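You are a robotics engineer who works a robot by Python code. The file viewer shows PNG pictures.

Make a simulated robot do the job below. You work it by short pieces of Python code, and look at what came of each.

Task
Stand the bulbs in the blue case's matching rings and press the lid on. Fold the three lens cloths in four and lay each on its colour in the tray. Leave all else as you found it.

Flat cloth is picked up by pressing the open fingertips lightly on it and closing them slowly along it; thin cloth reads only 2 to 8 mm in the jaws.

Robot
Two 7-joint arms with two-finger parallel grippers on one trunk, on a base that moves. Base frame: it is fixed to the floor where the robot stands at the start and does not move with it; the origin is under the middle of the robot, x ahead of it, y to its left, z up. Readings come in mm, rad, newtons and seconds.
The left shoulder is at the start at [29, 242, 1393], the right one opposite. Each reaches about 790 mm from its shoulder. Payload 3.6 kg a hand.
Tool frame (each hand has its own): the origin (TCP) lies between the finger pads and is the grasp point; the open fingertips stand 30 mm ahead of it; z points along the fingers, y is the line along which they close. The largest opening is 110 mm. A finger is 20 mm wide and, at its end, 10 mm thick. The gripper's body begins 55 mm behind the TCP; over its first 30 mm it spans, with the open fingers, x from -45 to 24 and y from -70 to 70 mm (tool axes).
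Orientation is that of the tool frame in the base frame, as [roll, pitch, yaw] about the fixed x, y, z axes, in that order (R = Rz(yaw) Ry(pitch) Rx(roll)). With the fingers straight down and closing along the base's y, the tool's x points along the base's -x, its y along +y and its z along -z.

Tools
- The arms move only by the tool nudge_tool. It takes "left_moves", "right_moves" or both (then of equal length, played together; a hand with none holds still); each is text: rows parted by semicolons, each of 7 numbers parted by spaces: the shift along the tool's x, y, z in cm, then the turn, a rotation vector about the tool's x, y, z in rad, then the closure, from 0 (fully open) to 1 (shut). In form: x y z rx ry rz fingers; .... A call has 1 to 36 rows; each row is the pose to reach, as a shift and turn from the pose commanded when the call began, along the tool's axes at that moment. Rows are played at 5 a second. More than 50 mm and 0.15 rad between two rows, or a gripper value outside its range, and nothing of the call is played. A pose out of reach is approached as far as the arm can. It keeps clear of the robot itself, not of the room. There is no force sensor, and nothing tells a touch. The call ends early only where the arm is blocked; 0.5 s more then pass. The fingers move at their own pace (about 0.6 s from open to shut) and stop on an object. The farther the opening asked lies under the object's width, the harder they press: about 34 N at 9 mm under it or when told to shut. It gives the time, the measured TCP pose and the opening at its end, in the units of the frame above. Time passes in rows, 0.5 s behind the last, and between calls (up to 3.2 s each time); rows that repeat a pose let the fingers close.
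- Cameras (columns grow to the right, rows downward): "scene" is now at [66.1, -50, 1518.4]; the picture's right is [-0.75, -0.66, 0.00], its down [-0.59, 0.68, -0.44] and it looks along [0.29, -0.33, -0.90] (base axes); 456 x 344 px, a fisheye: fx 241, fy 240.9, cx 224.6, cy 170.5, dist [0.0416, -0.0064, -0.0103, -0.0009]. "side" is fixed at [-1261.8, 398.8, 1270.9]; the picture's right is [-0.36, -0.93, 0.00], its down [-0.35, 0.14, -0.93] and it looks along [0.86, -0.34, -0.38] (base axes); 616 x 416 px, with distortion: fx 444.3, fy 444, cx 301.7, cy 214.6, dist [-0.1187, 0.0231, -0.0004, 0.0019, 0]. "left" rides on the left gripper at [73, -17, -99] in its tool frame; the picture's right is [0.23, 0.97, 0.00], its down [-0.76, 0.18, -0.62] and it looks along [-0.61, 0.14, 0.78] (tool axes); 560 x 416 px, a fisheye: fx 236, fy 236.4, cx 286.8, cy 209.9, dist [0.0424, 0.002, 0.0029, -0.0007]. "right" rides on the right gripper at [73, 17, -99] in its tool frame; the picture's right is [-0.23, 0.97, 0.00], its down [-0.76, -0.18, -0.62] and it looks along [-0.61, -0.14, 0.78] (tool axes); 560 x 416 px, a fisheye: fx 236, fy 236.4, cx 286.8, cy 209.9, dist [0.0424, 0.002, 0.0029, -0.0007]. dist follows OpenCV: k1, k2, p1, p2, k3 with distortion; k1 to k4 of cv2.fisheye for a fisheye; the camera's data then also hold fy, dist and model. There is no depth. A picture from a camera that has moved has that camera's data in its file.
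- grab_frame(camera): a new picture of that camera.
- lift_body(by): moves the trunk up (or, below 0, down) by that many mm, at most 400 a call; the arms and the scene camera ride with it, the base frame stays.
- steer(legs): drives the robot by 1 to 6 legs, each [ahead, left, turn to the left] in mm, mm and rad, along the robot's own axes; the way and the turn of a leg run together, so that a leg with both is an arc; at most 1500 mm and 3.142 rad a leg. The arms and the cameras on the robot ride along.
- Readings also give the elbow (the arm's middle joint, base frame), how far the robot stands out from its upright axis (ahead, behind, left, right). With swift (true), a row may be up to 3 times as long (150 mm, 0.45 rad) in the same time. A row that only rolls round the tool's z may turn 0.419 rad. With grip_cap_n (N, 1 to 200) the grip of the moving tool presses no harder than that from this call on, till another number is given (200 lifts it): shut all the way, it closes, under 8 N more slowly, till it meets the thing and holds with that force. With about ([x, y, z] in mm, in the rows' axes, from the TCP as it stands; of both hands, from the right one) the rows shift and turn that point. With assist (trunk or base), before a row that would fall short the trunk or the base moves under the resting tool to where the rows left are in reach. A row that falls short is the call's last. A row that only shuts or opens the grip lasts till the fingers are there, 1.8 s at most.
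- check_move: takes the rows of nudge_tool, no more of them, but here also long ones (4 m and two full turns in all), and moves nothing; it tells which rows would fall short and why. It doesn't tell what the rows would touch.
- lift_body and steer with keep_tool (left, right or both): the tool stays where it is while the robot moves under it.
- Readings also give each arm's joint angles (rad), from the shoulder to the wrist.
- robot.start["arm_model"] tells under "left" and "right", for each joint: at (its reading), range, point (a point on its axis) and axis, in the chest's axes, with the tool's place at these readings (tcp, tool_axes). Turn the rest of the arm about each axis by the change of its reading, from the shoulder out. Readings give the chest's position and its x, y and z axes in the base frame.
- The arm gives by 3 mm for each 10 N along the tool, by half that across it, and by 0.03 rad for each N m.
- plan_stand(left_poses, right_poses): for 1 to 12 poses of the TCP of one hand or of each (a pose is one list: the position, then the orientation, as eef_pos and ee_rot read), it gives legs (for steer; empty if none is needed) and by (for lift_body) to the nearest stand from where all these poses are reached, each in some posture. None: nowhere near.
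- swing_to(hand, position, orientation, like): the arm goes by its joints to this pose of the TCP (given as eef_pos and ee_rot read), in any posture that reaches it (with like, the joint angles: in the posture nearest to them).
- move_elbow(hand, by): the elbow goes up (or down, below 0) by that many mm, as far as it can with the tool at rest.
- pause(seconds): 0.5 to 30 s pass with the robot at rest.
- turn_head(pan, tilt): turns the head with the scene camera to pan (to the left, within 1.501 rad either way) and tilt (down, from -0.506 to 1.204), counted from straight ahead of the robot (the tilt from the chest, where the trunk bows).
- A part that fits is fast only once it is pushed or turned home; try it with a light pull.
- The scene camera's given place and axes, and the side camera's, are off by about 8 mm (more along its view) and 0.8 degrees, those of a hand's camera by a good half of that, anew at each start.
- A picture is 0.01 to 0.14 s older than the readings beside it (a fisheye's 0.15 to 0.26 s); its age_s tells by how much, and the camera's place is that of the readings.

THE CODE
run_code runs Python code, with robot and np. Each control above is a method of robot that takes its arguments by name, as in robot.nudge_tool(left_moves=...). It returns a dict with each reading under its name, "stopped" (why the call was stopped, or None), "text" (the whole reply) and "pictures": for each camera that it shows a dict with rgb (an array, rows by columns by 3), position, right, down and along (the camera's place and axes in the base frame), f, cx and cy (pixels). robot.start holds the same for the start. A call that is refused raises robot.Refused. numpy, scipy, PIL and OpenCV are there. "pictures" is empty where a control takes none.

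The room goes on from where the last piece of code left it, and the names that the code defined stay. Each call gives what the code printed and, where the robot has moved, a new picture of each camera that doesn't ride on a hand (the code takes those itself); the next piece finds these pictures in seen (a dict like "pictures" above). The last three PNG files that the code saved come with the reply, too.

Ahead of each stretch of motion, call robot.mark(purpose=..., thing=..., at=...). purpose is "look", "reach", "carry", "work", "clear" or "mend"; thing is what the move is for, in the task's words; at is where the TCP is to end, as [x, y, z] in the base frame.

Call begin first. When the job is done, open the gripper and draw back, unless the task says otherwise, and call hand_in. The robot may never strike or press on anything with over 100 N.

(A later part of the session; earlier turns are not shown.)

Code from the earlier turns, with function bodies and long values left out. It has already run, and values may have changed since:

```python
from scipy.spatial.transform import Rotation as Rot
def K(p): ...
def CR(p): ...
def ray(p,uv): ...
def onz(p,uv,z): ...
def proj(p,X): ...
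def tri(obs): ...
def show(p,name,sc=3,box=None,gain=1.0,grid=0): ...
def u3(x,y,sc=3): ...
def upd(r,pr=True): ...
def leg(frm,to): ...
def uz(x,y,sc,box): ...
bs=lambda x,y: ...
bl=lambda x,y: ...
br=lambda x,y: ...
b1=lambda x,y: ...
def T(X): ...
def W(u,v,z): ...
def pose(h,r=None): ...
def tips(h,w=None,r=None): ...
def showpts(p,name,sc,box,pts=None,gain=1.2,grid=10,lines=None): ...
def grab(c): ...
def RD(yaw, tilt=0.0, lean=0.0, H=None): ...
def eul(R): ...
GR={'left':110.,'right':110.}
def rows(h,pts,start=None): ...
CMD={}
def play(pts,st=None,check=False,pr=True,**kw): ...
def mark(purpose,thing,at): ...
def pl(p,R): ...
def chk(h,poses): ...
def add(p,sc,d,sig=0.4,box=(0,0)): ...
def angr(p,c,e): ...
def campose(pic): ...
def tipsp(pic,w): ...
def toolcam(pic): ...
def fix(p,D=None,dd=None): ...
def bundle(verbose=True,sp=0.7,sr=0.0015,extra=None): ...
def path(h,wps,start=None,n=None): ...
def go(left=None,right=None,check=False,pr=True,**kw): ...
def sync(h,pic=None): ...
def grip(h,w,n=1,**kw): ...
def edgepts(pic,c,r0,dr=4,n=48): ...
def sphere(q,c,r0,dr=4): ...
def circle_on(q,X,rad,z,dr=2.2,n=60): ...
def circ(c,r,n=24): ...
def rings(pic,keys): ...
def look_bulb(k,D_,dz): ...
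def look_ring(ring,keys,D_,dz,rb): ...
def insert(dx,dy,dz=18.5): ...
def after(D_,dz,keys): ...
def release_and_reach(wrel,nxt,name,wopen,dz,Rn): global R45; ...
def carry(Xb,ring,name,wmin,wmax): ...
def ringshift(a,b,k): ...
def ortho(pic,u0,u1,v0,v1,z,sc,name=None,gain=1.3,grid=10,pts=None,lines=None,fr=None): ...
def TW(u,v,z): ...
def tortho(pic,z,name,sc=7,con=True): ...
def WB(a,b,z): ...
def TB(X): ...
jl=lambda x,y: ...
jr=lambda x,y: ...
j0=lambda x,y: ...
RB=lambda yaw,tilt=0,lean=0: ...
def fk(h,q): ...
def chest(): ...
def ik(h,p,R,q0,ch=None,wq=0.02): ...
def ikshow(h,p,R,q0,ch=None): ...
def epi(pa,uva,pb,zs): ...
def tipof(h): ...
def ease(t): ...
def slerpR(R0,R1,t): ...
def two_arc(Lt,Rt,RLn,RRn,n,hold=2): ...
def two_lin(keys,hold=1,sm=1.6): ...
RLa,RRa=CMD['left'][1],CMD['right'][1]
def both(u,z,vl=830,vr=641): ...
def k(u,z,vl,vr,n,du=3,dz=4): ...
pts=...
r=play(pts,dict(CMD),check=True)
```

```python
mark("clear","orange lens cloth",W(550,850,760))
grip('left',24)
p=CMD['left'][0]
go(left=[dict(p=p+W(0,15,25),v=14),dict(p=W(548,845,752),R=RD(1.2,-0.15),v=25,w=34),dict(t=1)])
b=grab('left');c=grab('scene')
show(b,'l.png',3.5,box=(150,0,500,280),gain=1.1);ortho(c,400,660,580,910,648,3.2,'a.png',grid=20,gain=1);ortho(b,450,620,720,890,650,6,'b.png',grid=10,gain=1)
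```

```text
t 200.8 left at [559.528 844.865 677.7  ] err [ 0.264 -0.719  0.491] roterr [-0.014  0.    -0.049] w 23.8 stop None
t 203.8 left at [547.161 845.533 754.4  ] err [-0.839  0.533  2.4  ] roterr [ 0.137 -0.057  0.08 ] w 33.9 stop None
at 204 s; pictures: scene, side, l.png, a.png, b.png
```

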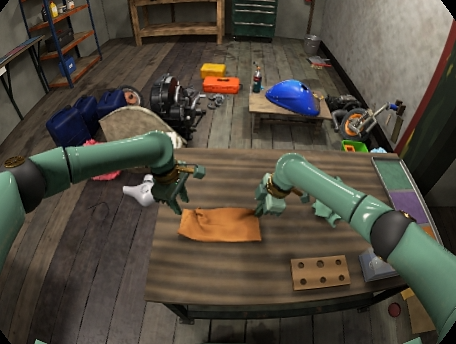

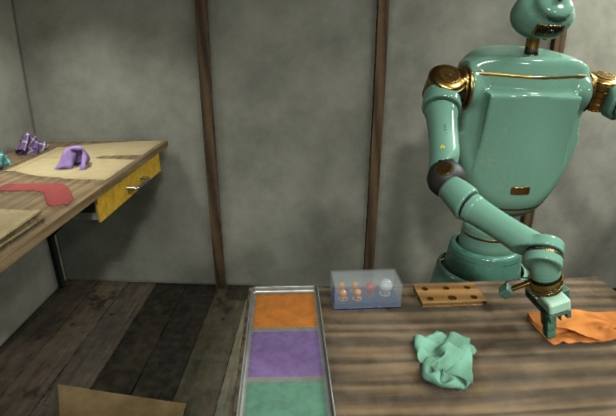

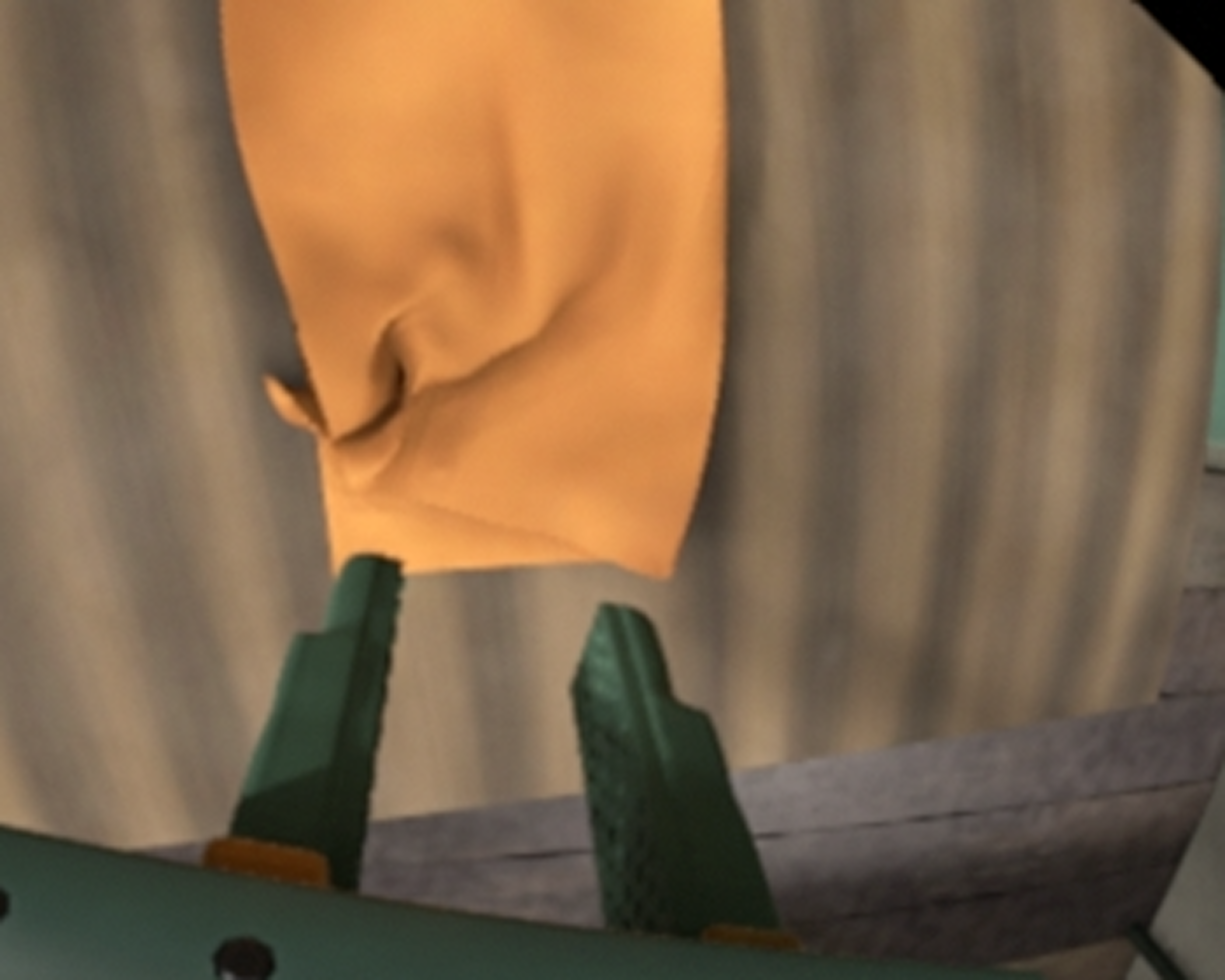

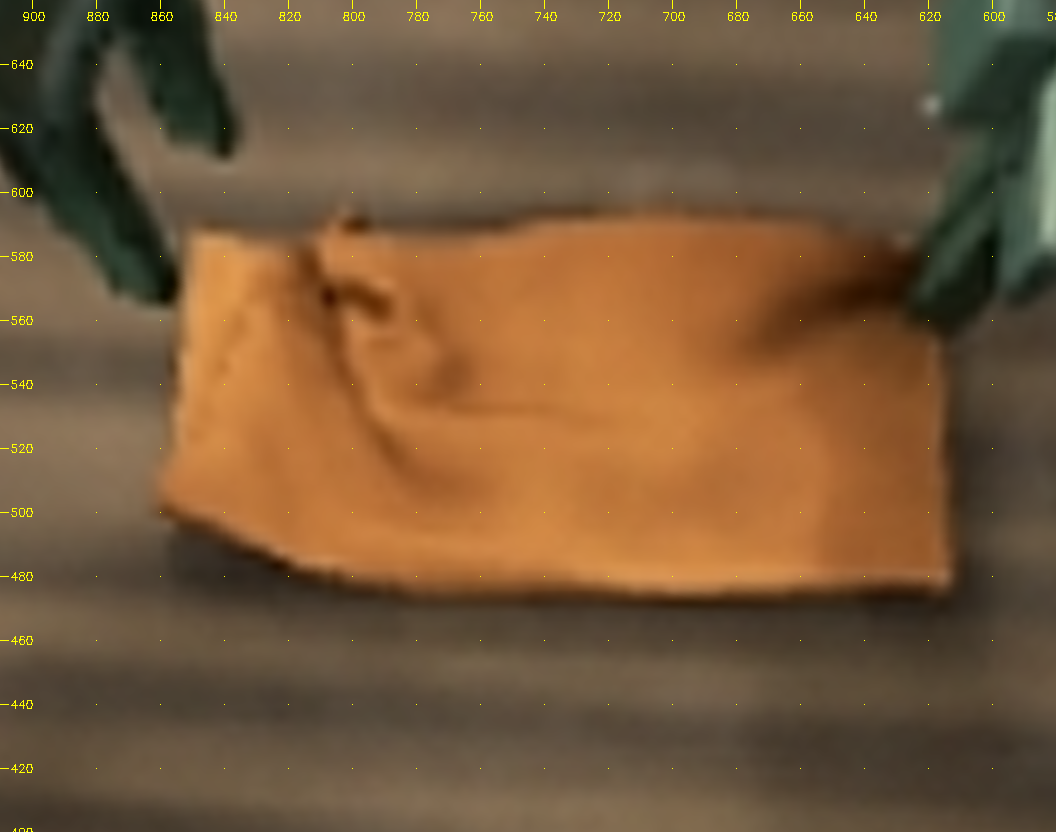

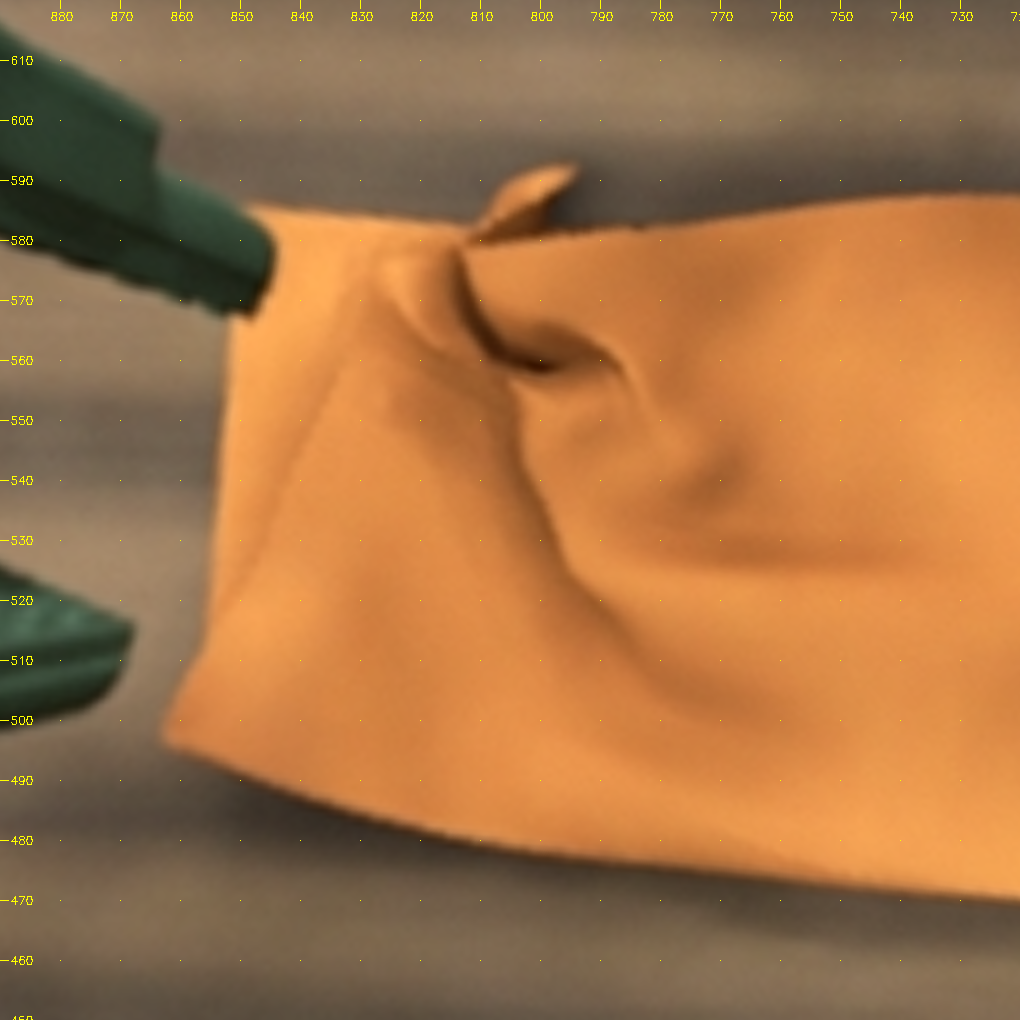

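```python
mark("mend","orange lens cloth's tucked corner",W(592,802,680))
b1=b
wp=[dict(p=W(590,803,715),R=RD(0.0,0.15),v=20,w=34),dict(t=1)]
r=go(left=wp,check=True)
if 'every row' in r['text']:
    go(left=wp)
    b=grab('left'); show(b,'l.png',7,box=(200,80,380,220),gain=1.0,grid=10); show(b1,'l1.png',10,box=(210,70,320,170),gain=1.0,grid=10)
```

```text
13 rows: every row is in reach
t 206.8 left at [588.822 803.581 716.3  ] err [-1.178  0.581  1.3  ] roterr [0.209 0.057 0.023] w 33.9 stop None
at 207 s; pictures: scene, side, l.png, l1.png
```

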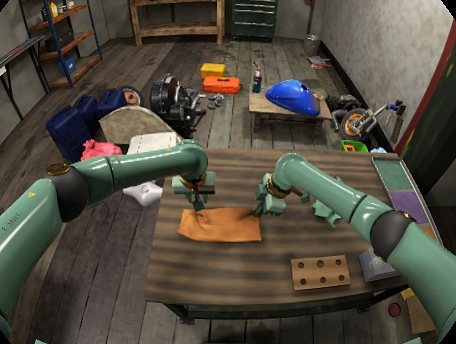

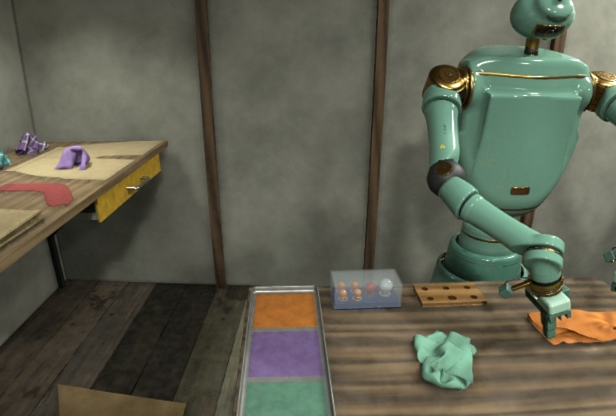

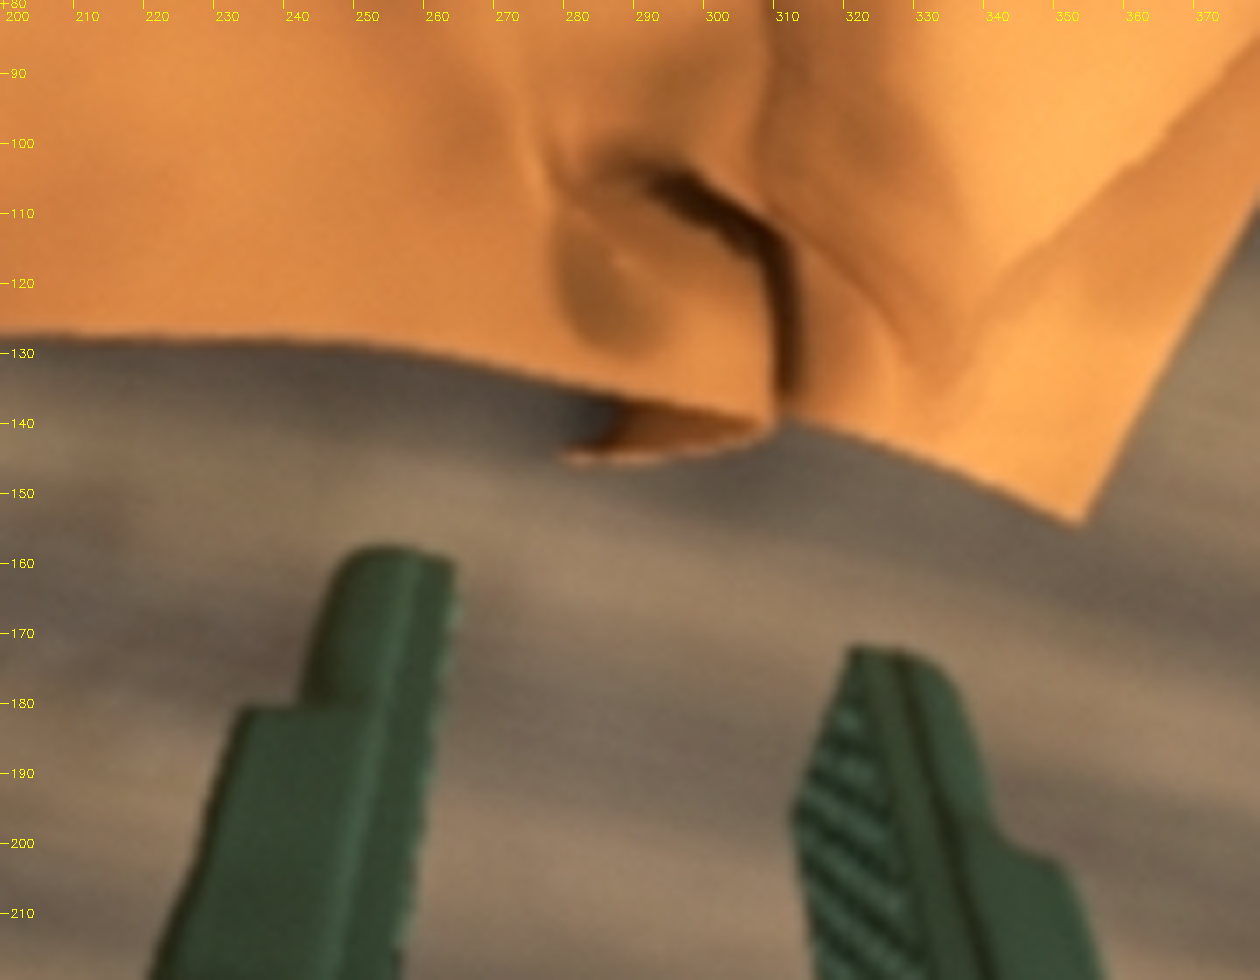

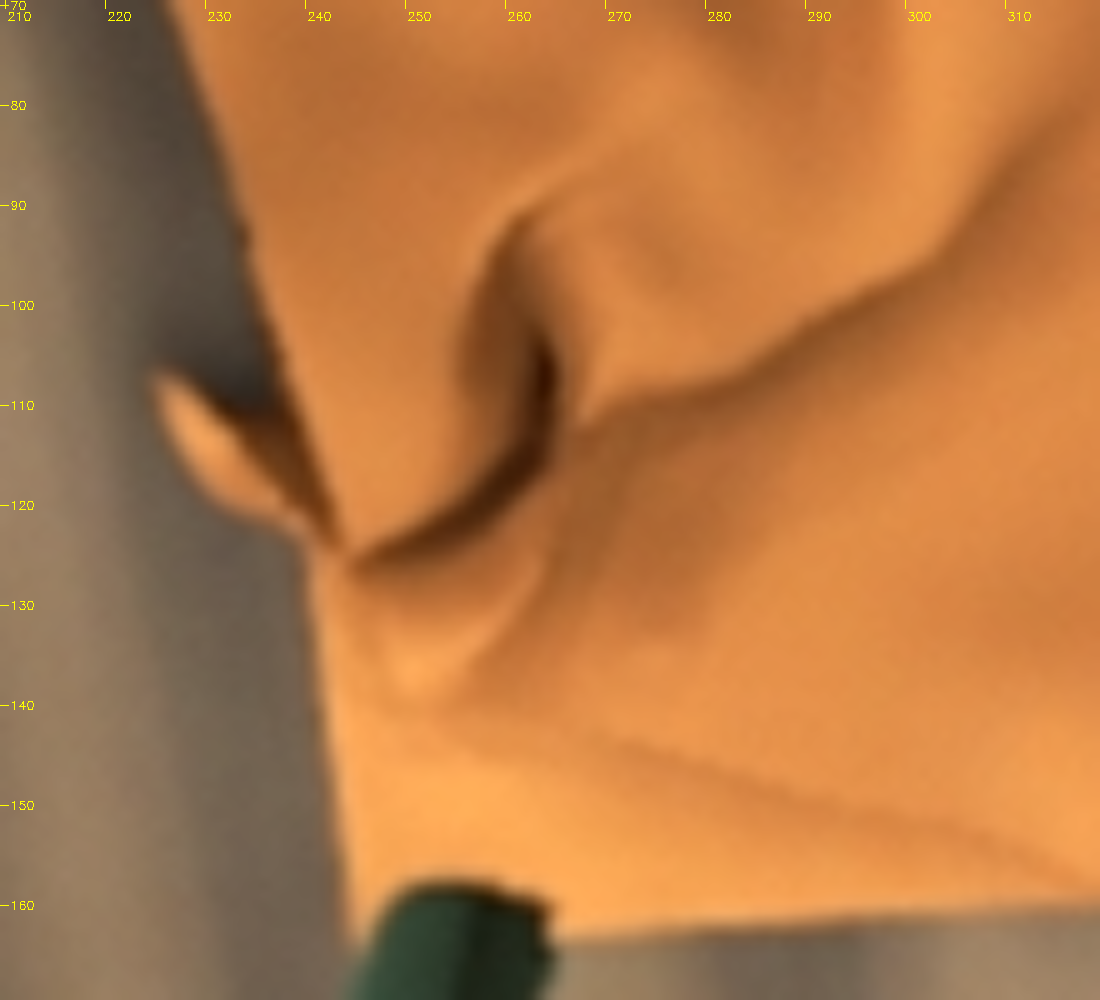

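```python
for nm,u1_,u2_ in [('tip',(224.7,106.8),(279.5,144.8)),('uturn',(244,125.5),(310,140)),('mid',(231,119),(295,145.3)),('D',(244.5,166),(353.7,154.5)),('knee',(251,139),(333,135))]:
    X,e=tri([(fix(b1),u1_),(fix(b),u2_)]); print(nm,T(X),np.round(e,1))
```

```text
tip [591.525 793.782 653.824] [0.3 0.3]
uturn [576.419 811.652 664.645] [0.4 0.4]
mid [587.871 804.728 656.057] [0. 0.]
D [585.962 850.026 651.913] [0.1 0.1]
knee [574.29  827.185 653.607] [1.6 1.6]
at 207 s; pictures: none, as the robot has not moved
```

```python
import inspect
pL=grab('left');pR=grab('right');pS=grab('scene')
show(pL,'l.png',2,gain=1.2,grid=20);show(pR,'r.png',2,gain=1.2,grid=20);show(pS,'s.png',3,gain=1.2,grid=20)
```

```text
at 207 s; pictures: l.png, r.png, s.png
```

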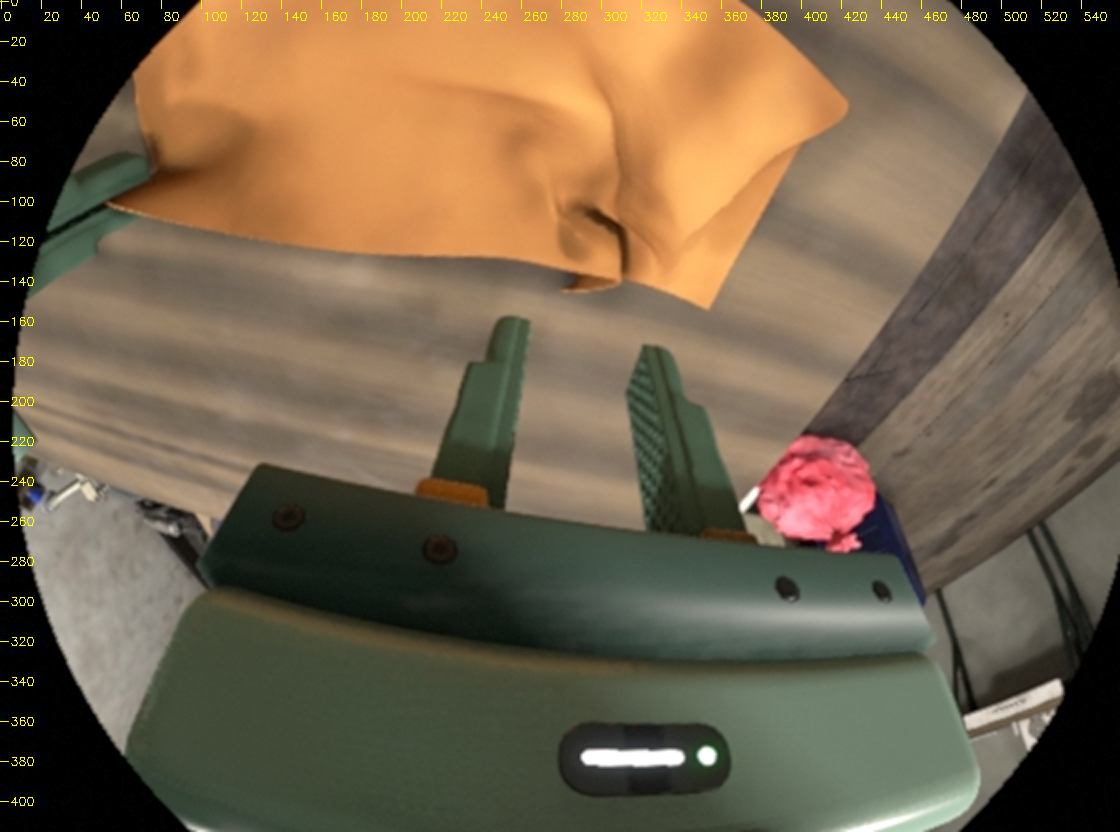

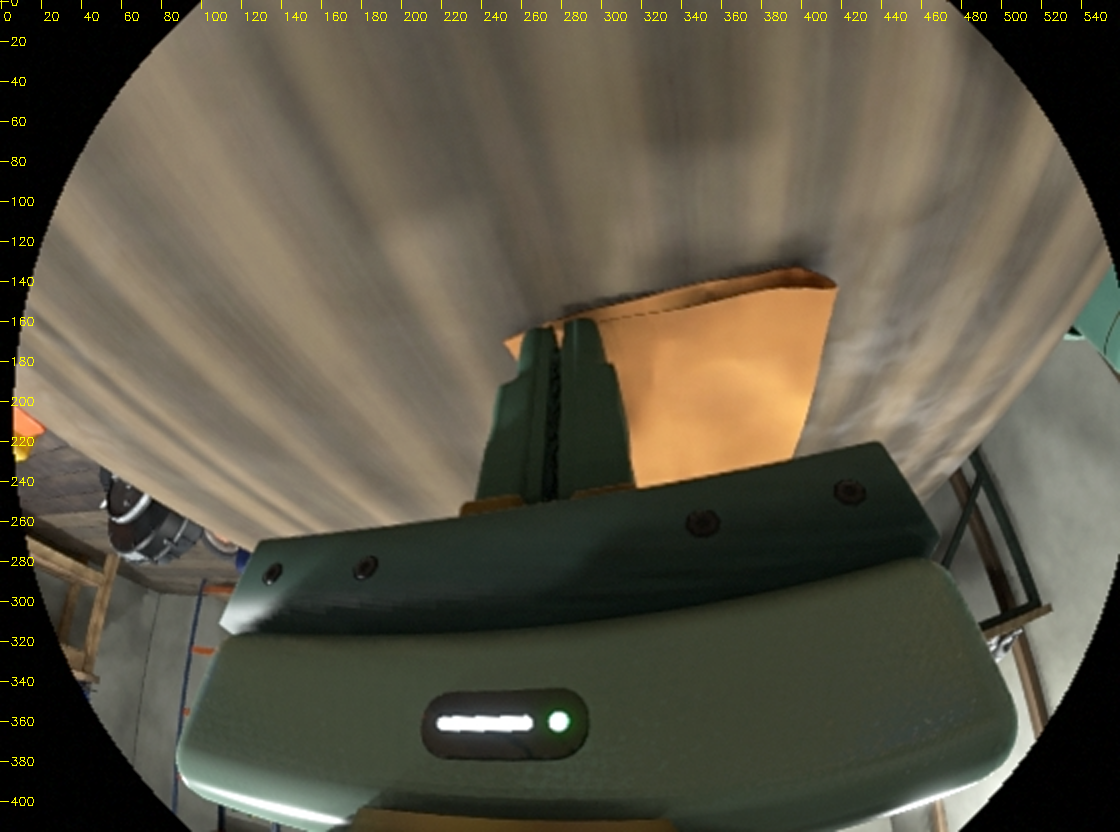

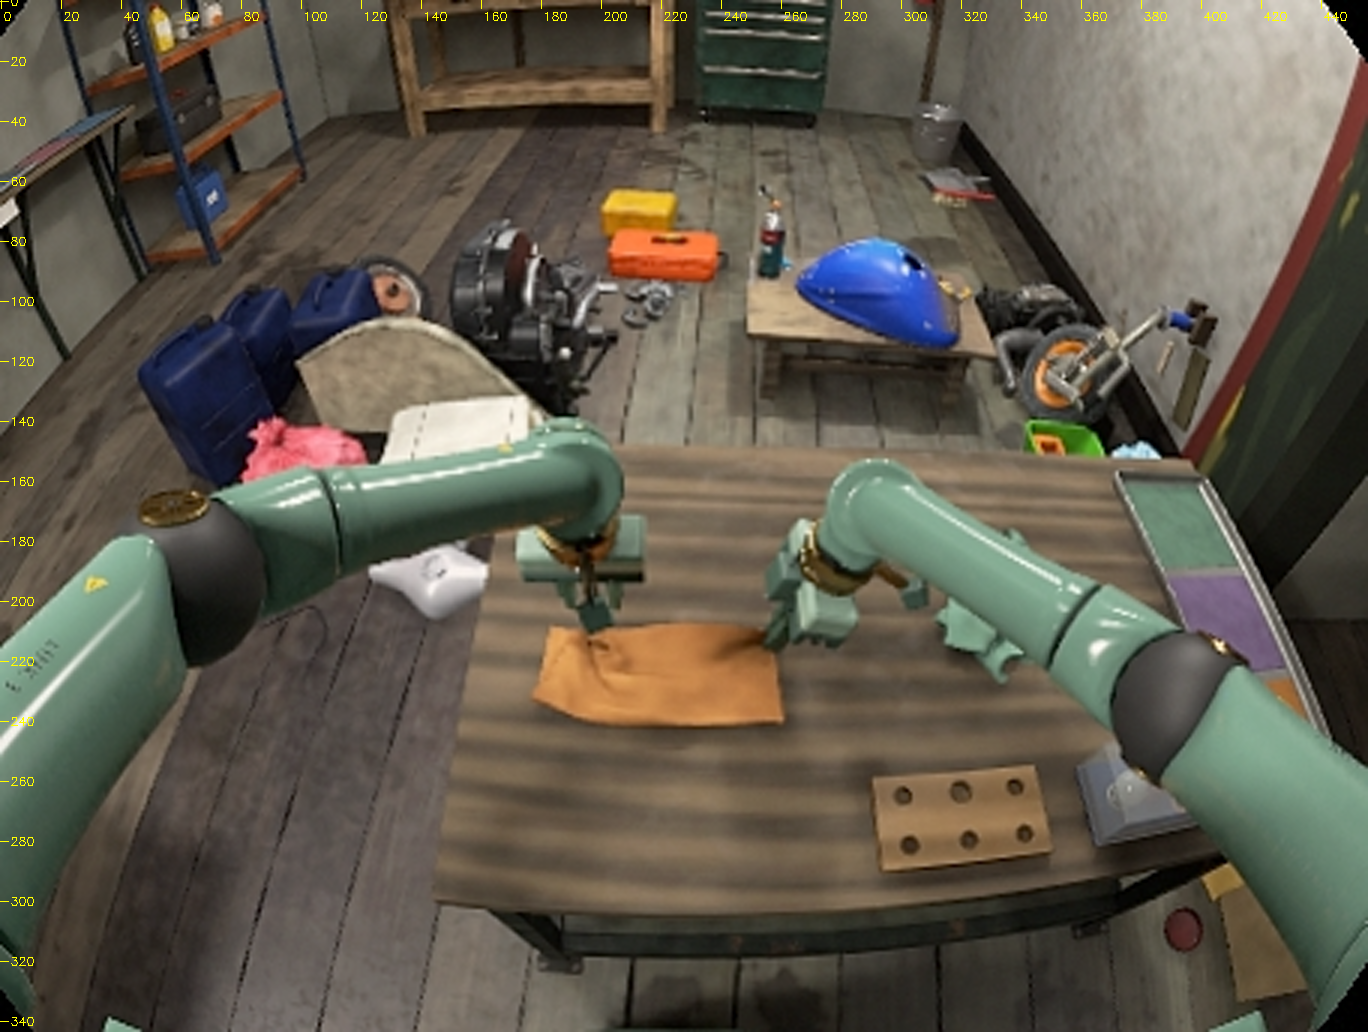

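```python
show(pL,'l.png',8,box=(250,50,400,170),gain=1.0,grid=10)
_=ortho(pL,470,620,700,880,652,6,'o.png',gain=1.0)
```

```text
at 207 s; pictures: l.png, o.png
```

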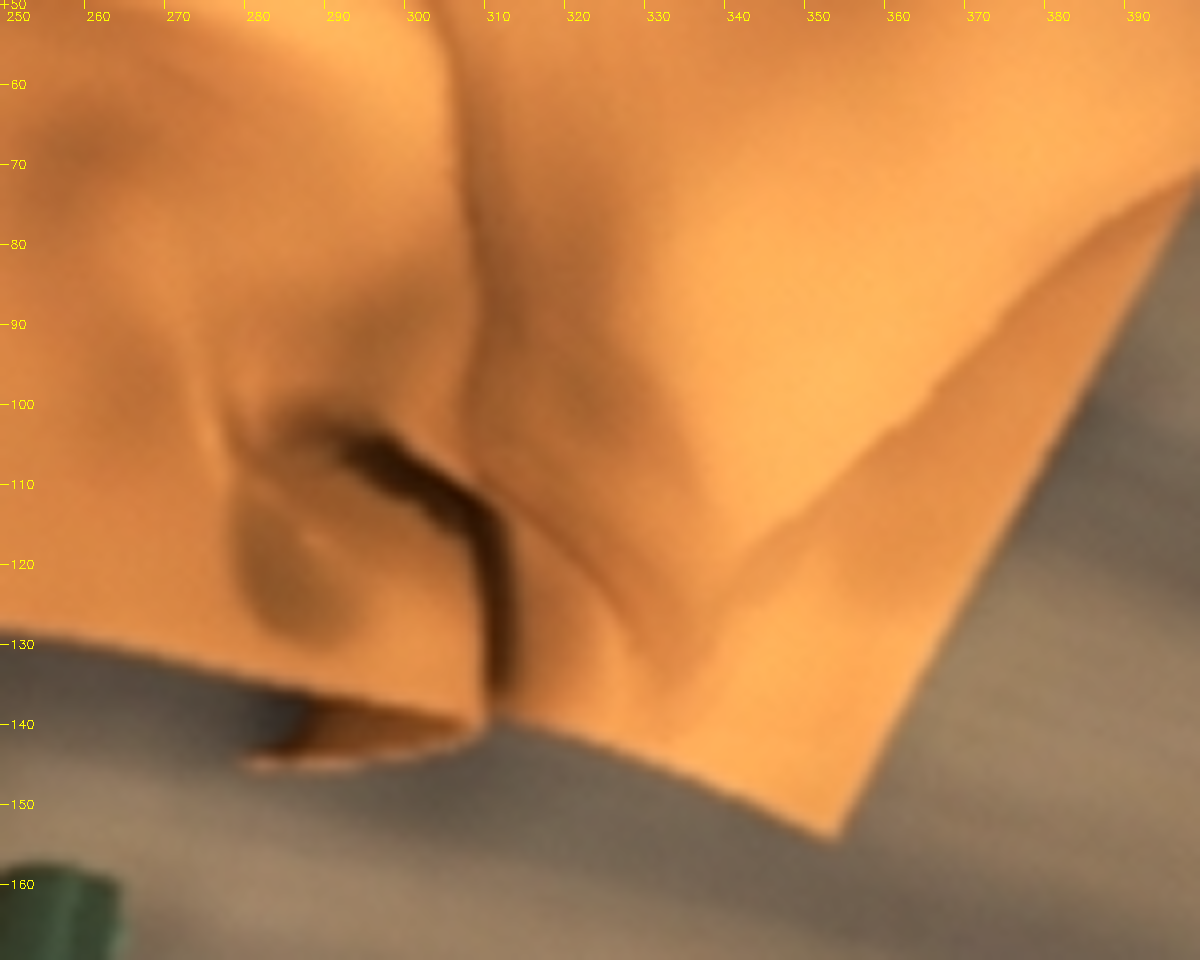

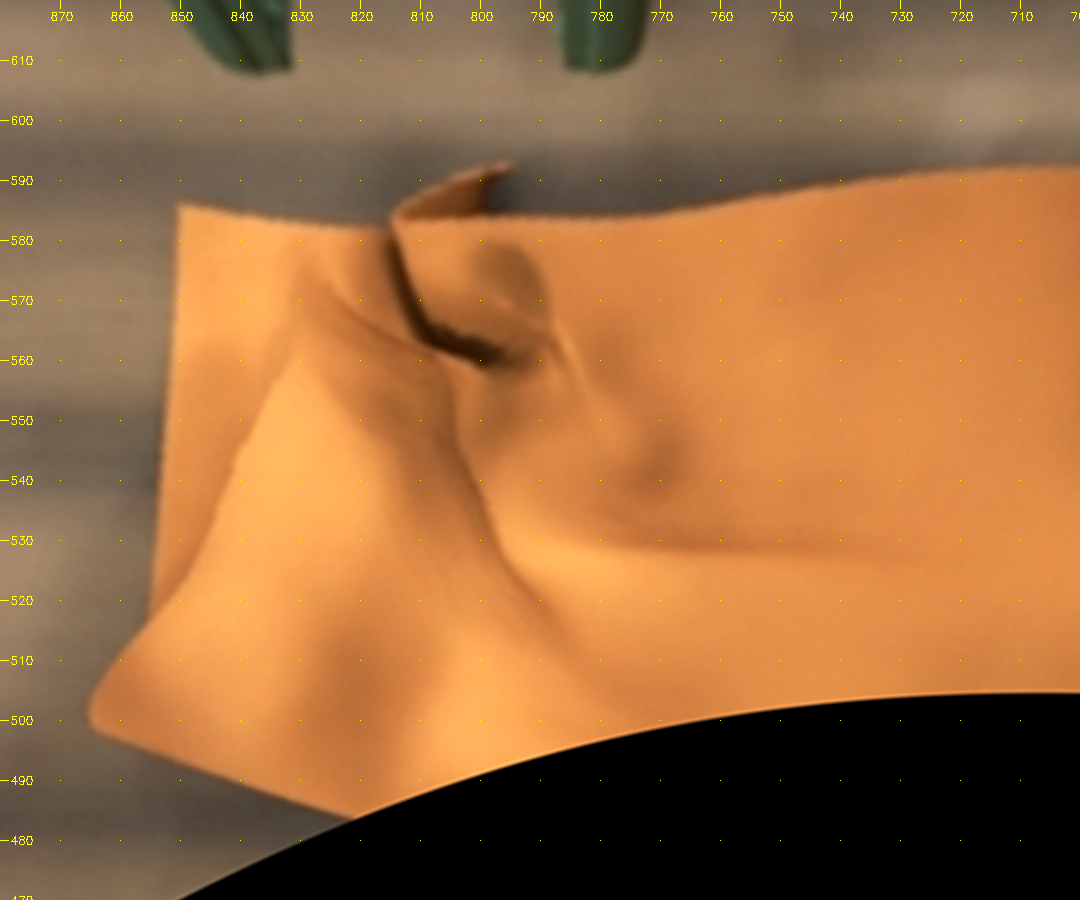

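```python
Rp=RD(0,0.15); tip=W(592.5,806,649.5); p=tip-30*Rp[:,2]
mark('mend','orange lens cloth, tucked corner',p)
r=go(left=[dict(p=p,R=Rp,w=38,v=16)])
pL2=grab('left'); show(pL2,'l.png',5,box=(200,80,400,260),gain=1.0,grid=10)
print(T(tipof('left')))
```

```text
t 208.0 left at [588.024 805.    680.3  ] err [ 0.007 -1.     1.137] roterr [0.209 0.057 0.023] w 37.9 stop None
[592.5 806.  649.5]
at 208 s; pictures: scene, side, l.png
```

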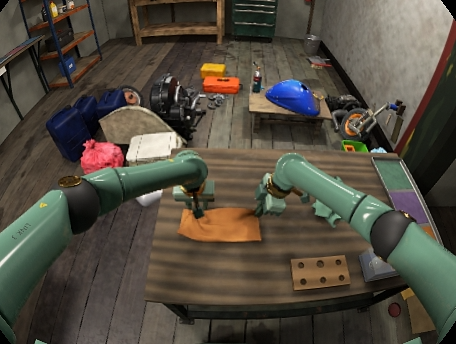

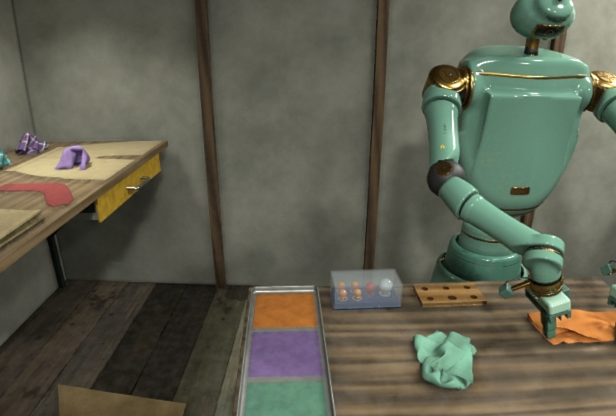

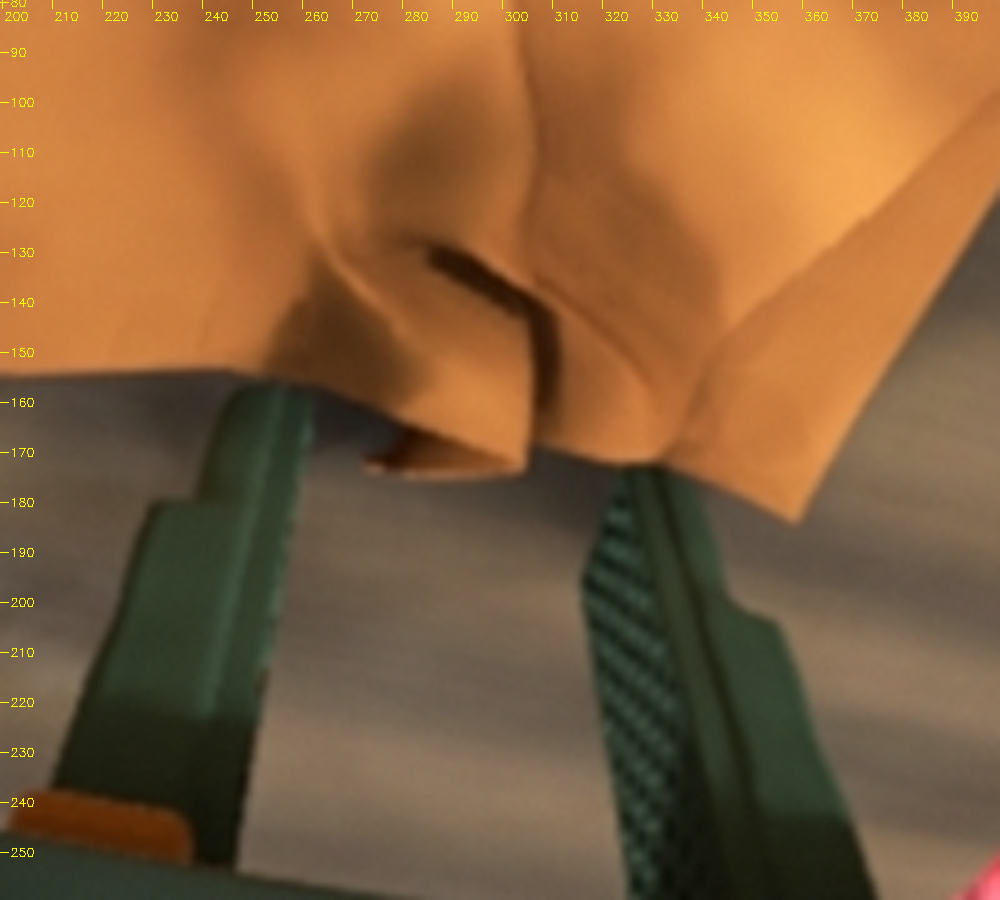

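```python
b1=(250,50,400,170);b2=(200,80,400,260)
for nm,a1,a2 in [('tip',(243,765),(363,467)),('uturn',(487,720),(525,468)),('D',(836,840),(795,522))]:
    X,e=tri([(fix(pL),uz(*a1,8,b1)),(fix(pL2),uz(*a2,5,b2))]); pp,RR=pose('left')
    print(nm,T(X),e,'tool',RR.T@(X-pp))
pp,RR=CMD['left']
L=[[pp+RR@np.array(q) for q in [(10,y,0),(10,y,30),(-10,y,30),(-10,y,0)]] for y in (-19,0,19)]
showpts(fix(pL2),'l.png',5,b2,lines=L,gain=1.0)
```

```text
tip [600.991 795.378 638.409] [0.1352891576973894, 0.13528915769758632] tool [-6.608 -9.461 43.387]
uturn [575.291 811.088 666.031] [0.9079914804392768, 0.9079914804392887] tool [14.712  6.127 12.198]
D [591.452 854.302 642.224] [0.39188768335051594, 0.391887683350569] tool [ 2.282 49.44  37.983]
at 208 s; pictures: l.png
```

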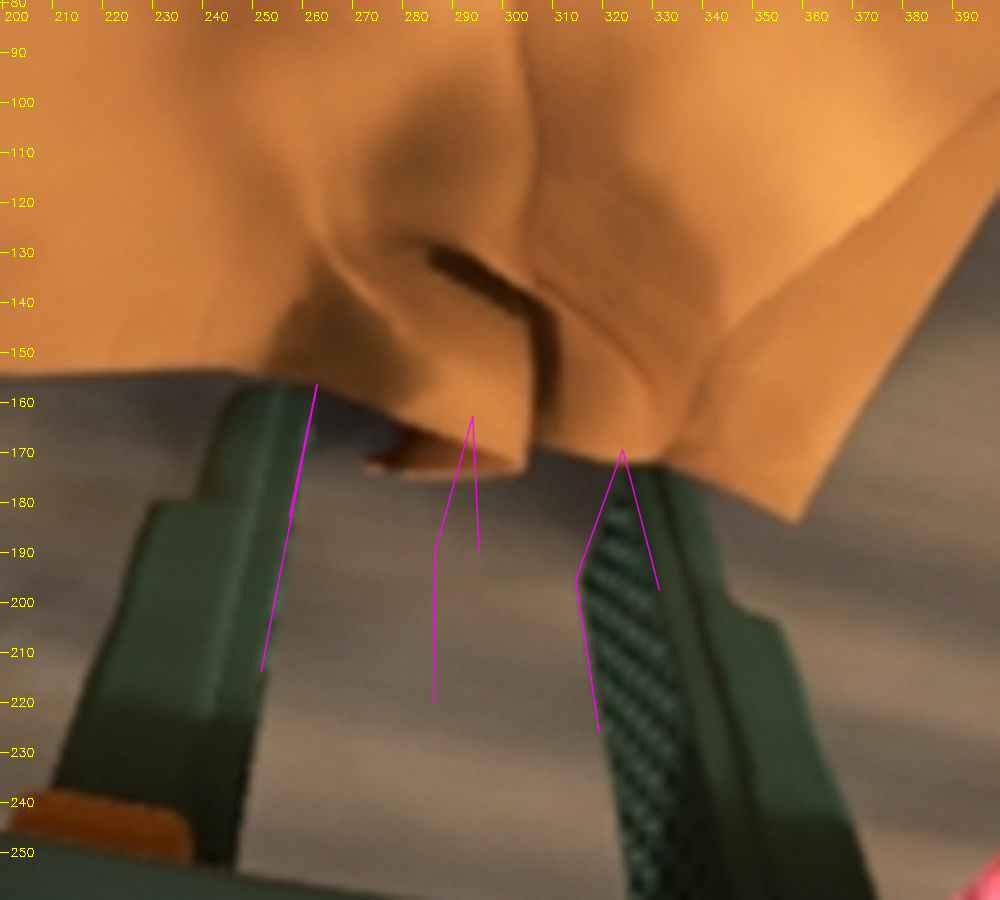

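```python
tip=W(593.5,806,647.3); p=tip-30*Rp[:,2]
r=play({'left':[(p,Rp,38),(p,Rp,26),(p,Rp,14),(p,Rp,0),(p,Rp,0)]},{'left':CMD['left']},grip_cap_n=30)
pL2=grab('left'); show(pL2,'l.png',5,box=(200,80,400,260),gain=1.0,grid=10)
```

```text
t 210.3 left at [588.814 805.162 678.3  ] err [-0.203 -0.838  1.337] roterr [ 0.103 -0.172  0.08 ] w 1.8 stop None
at 210 s; pictures: scene, side, l.png
```

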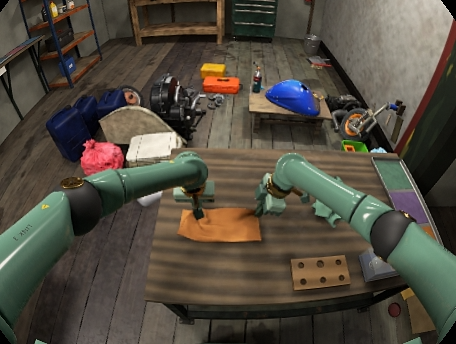

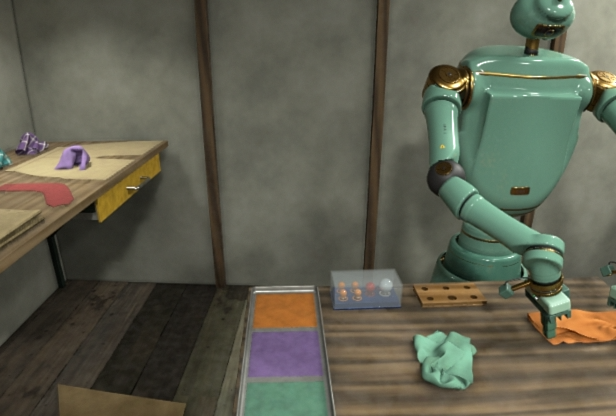

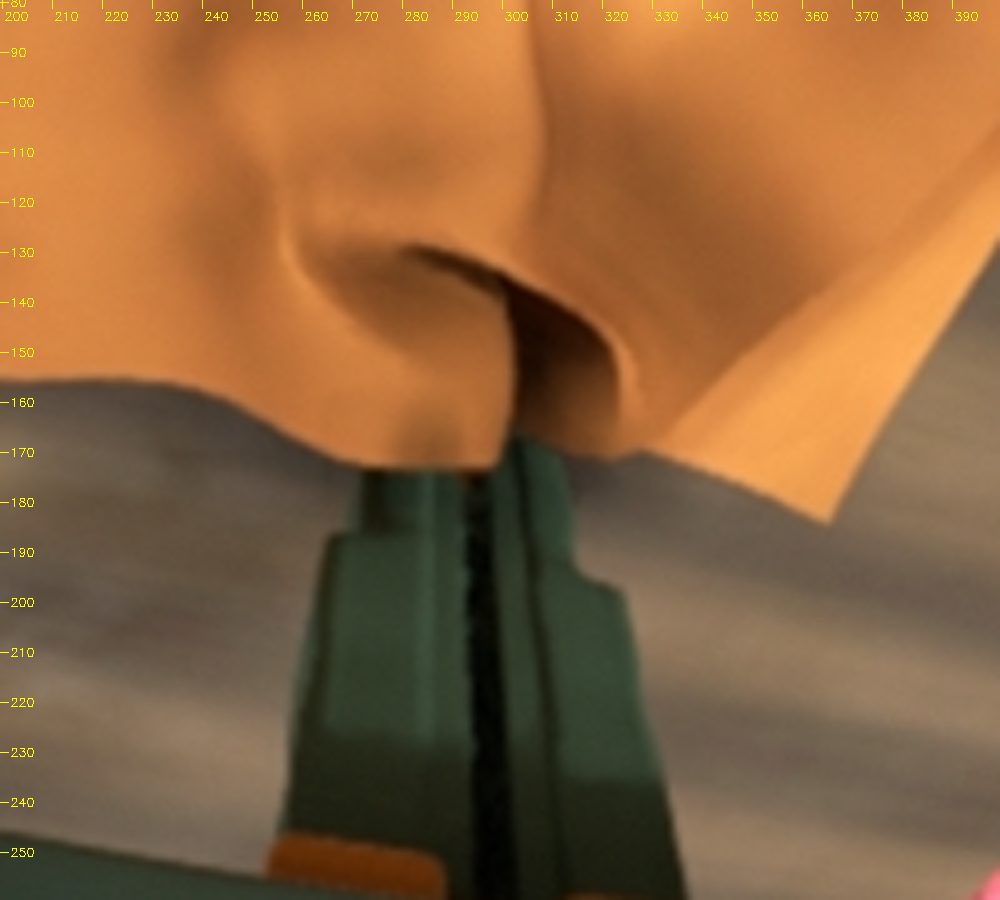

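```python
RR_=CMD['right'][1]
keys=[(W(592,828,668),RD(0.25,0.15),W(556,623,672),RR_,2),(W(545,838,712),RD(0.7,0.0),W(530,623,710),RR_,4)]
pts=two_lin(keys,hold=1)
mark('mend','orange lens cloth, tucked corner',pts['left'][-1][0])
r=play(pts,dict(CMD),check=True)
if 'every row' in r['text']:
    r=play(pts,dict(CMD))
    pL=grab('left');pR=grab('right');pS=grab('scene')
    show(pL,'l.png',2,gain=1.1,grid=20);show(pR,'r.png',2,gain=1.1,grid=20);show(pS,'s.png',7,box=(150,160,300,270),gain=1.1,grid=10)
```

```text
9 rows: every row is in reach
t 212.3 left at [544.147 841.028 742.8  ] err [-0.853  3.028  0.8  ] roterr [0.034 0.    0.195] w 1.8 stop None
t 212.3 right at [532.157 613.346 739.5  ] err [ 2.164 -0.788  0.84 ] roterr [-0.142 -0.     0.022] w 1.6 stop None
at 212 s; pictures: scene, side, l.png, r.png, s.png
```

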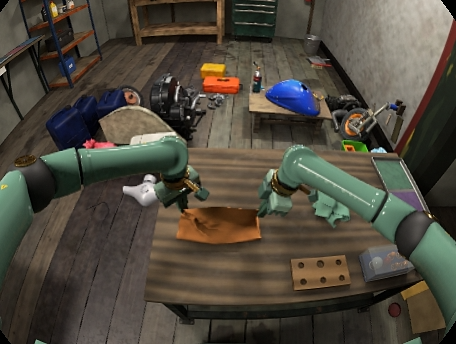

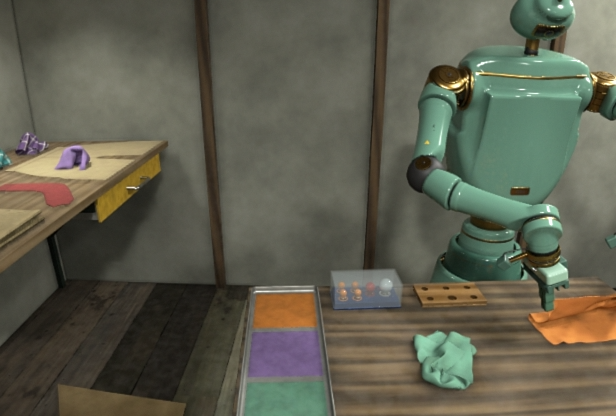

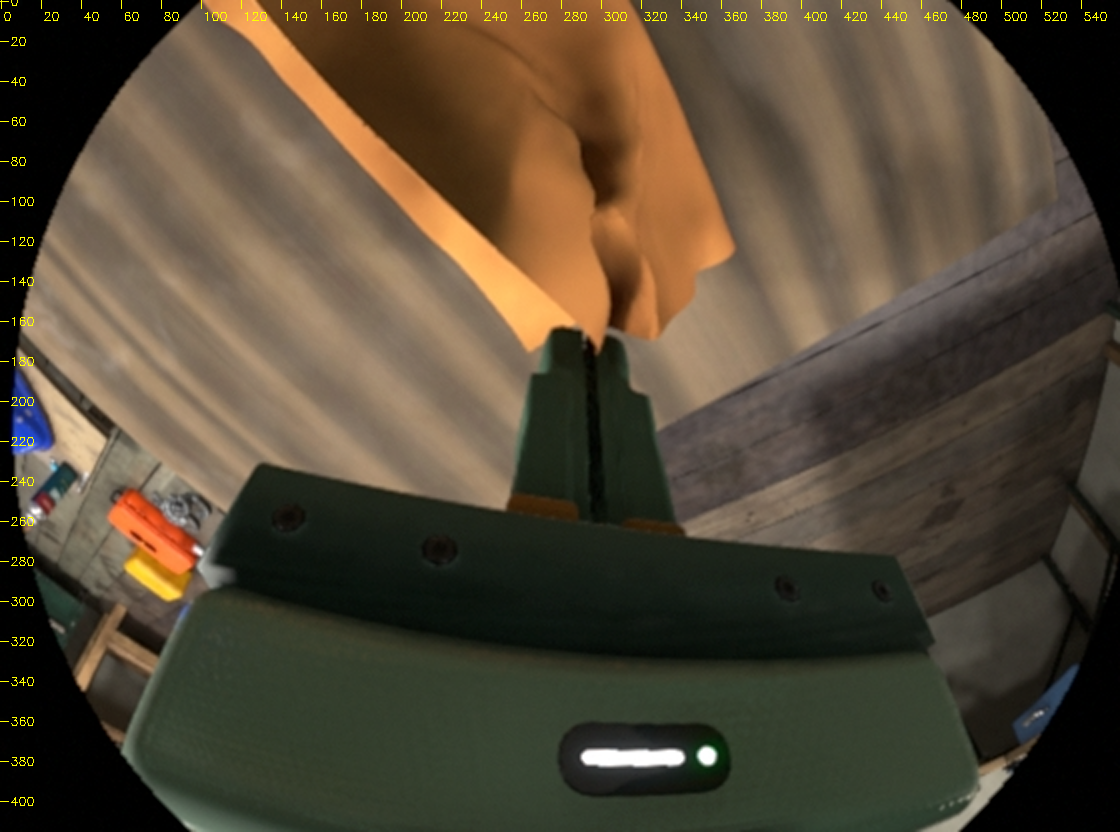

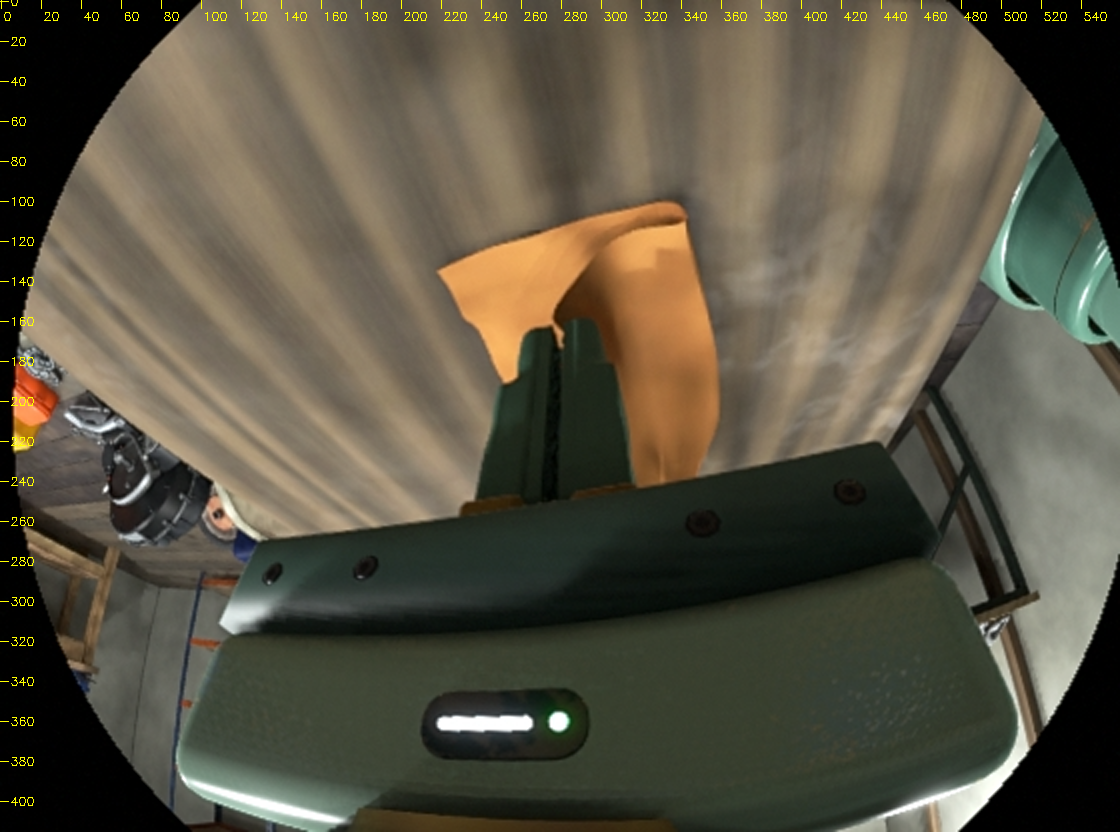

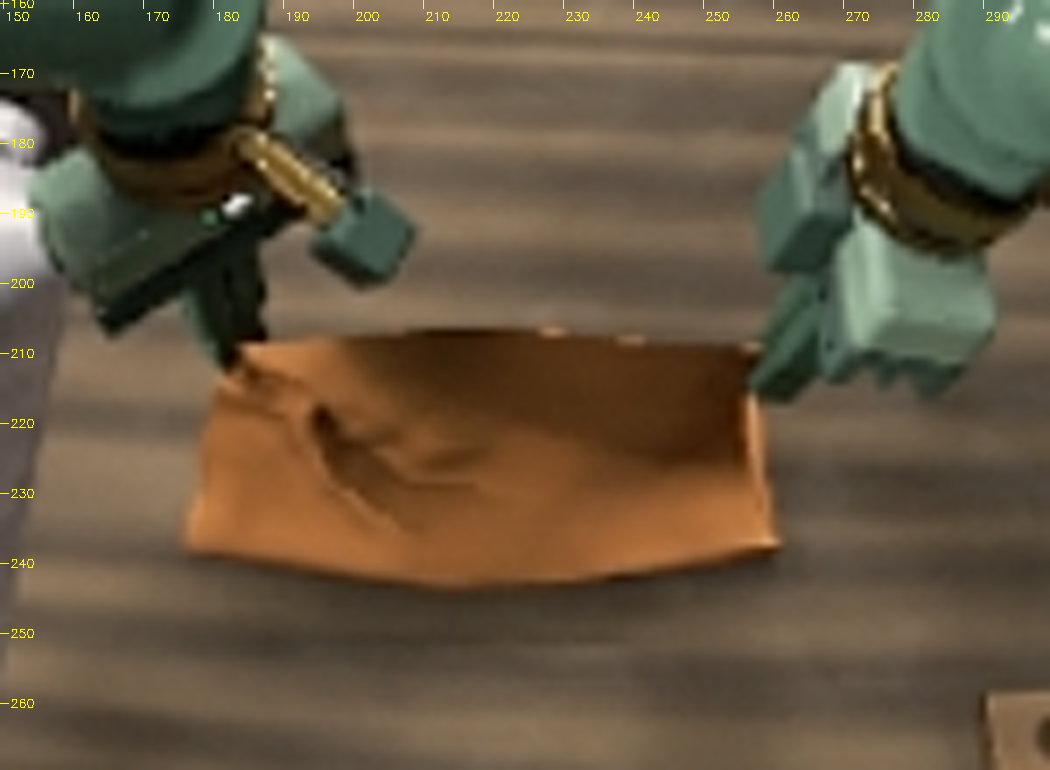

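```python
_=ortho(pS,430,630,590,890,646,4,'o.png',gain=1.0,grid=20)
_=ortho(pL,430,630,690,890,646,4,'o2.png',gain=1.0,grid=20)
_=ortho(pR,430,630,570,770,646,4,'o3.png',gain=1.0,grid=20)
```

```text
at 212 s; pictures: o.png, o2.png, o3.png
```

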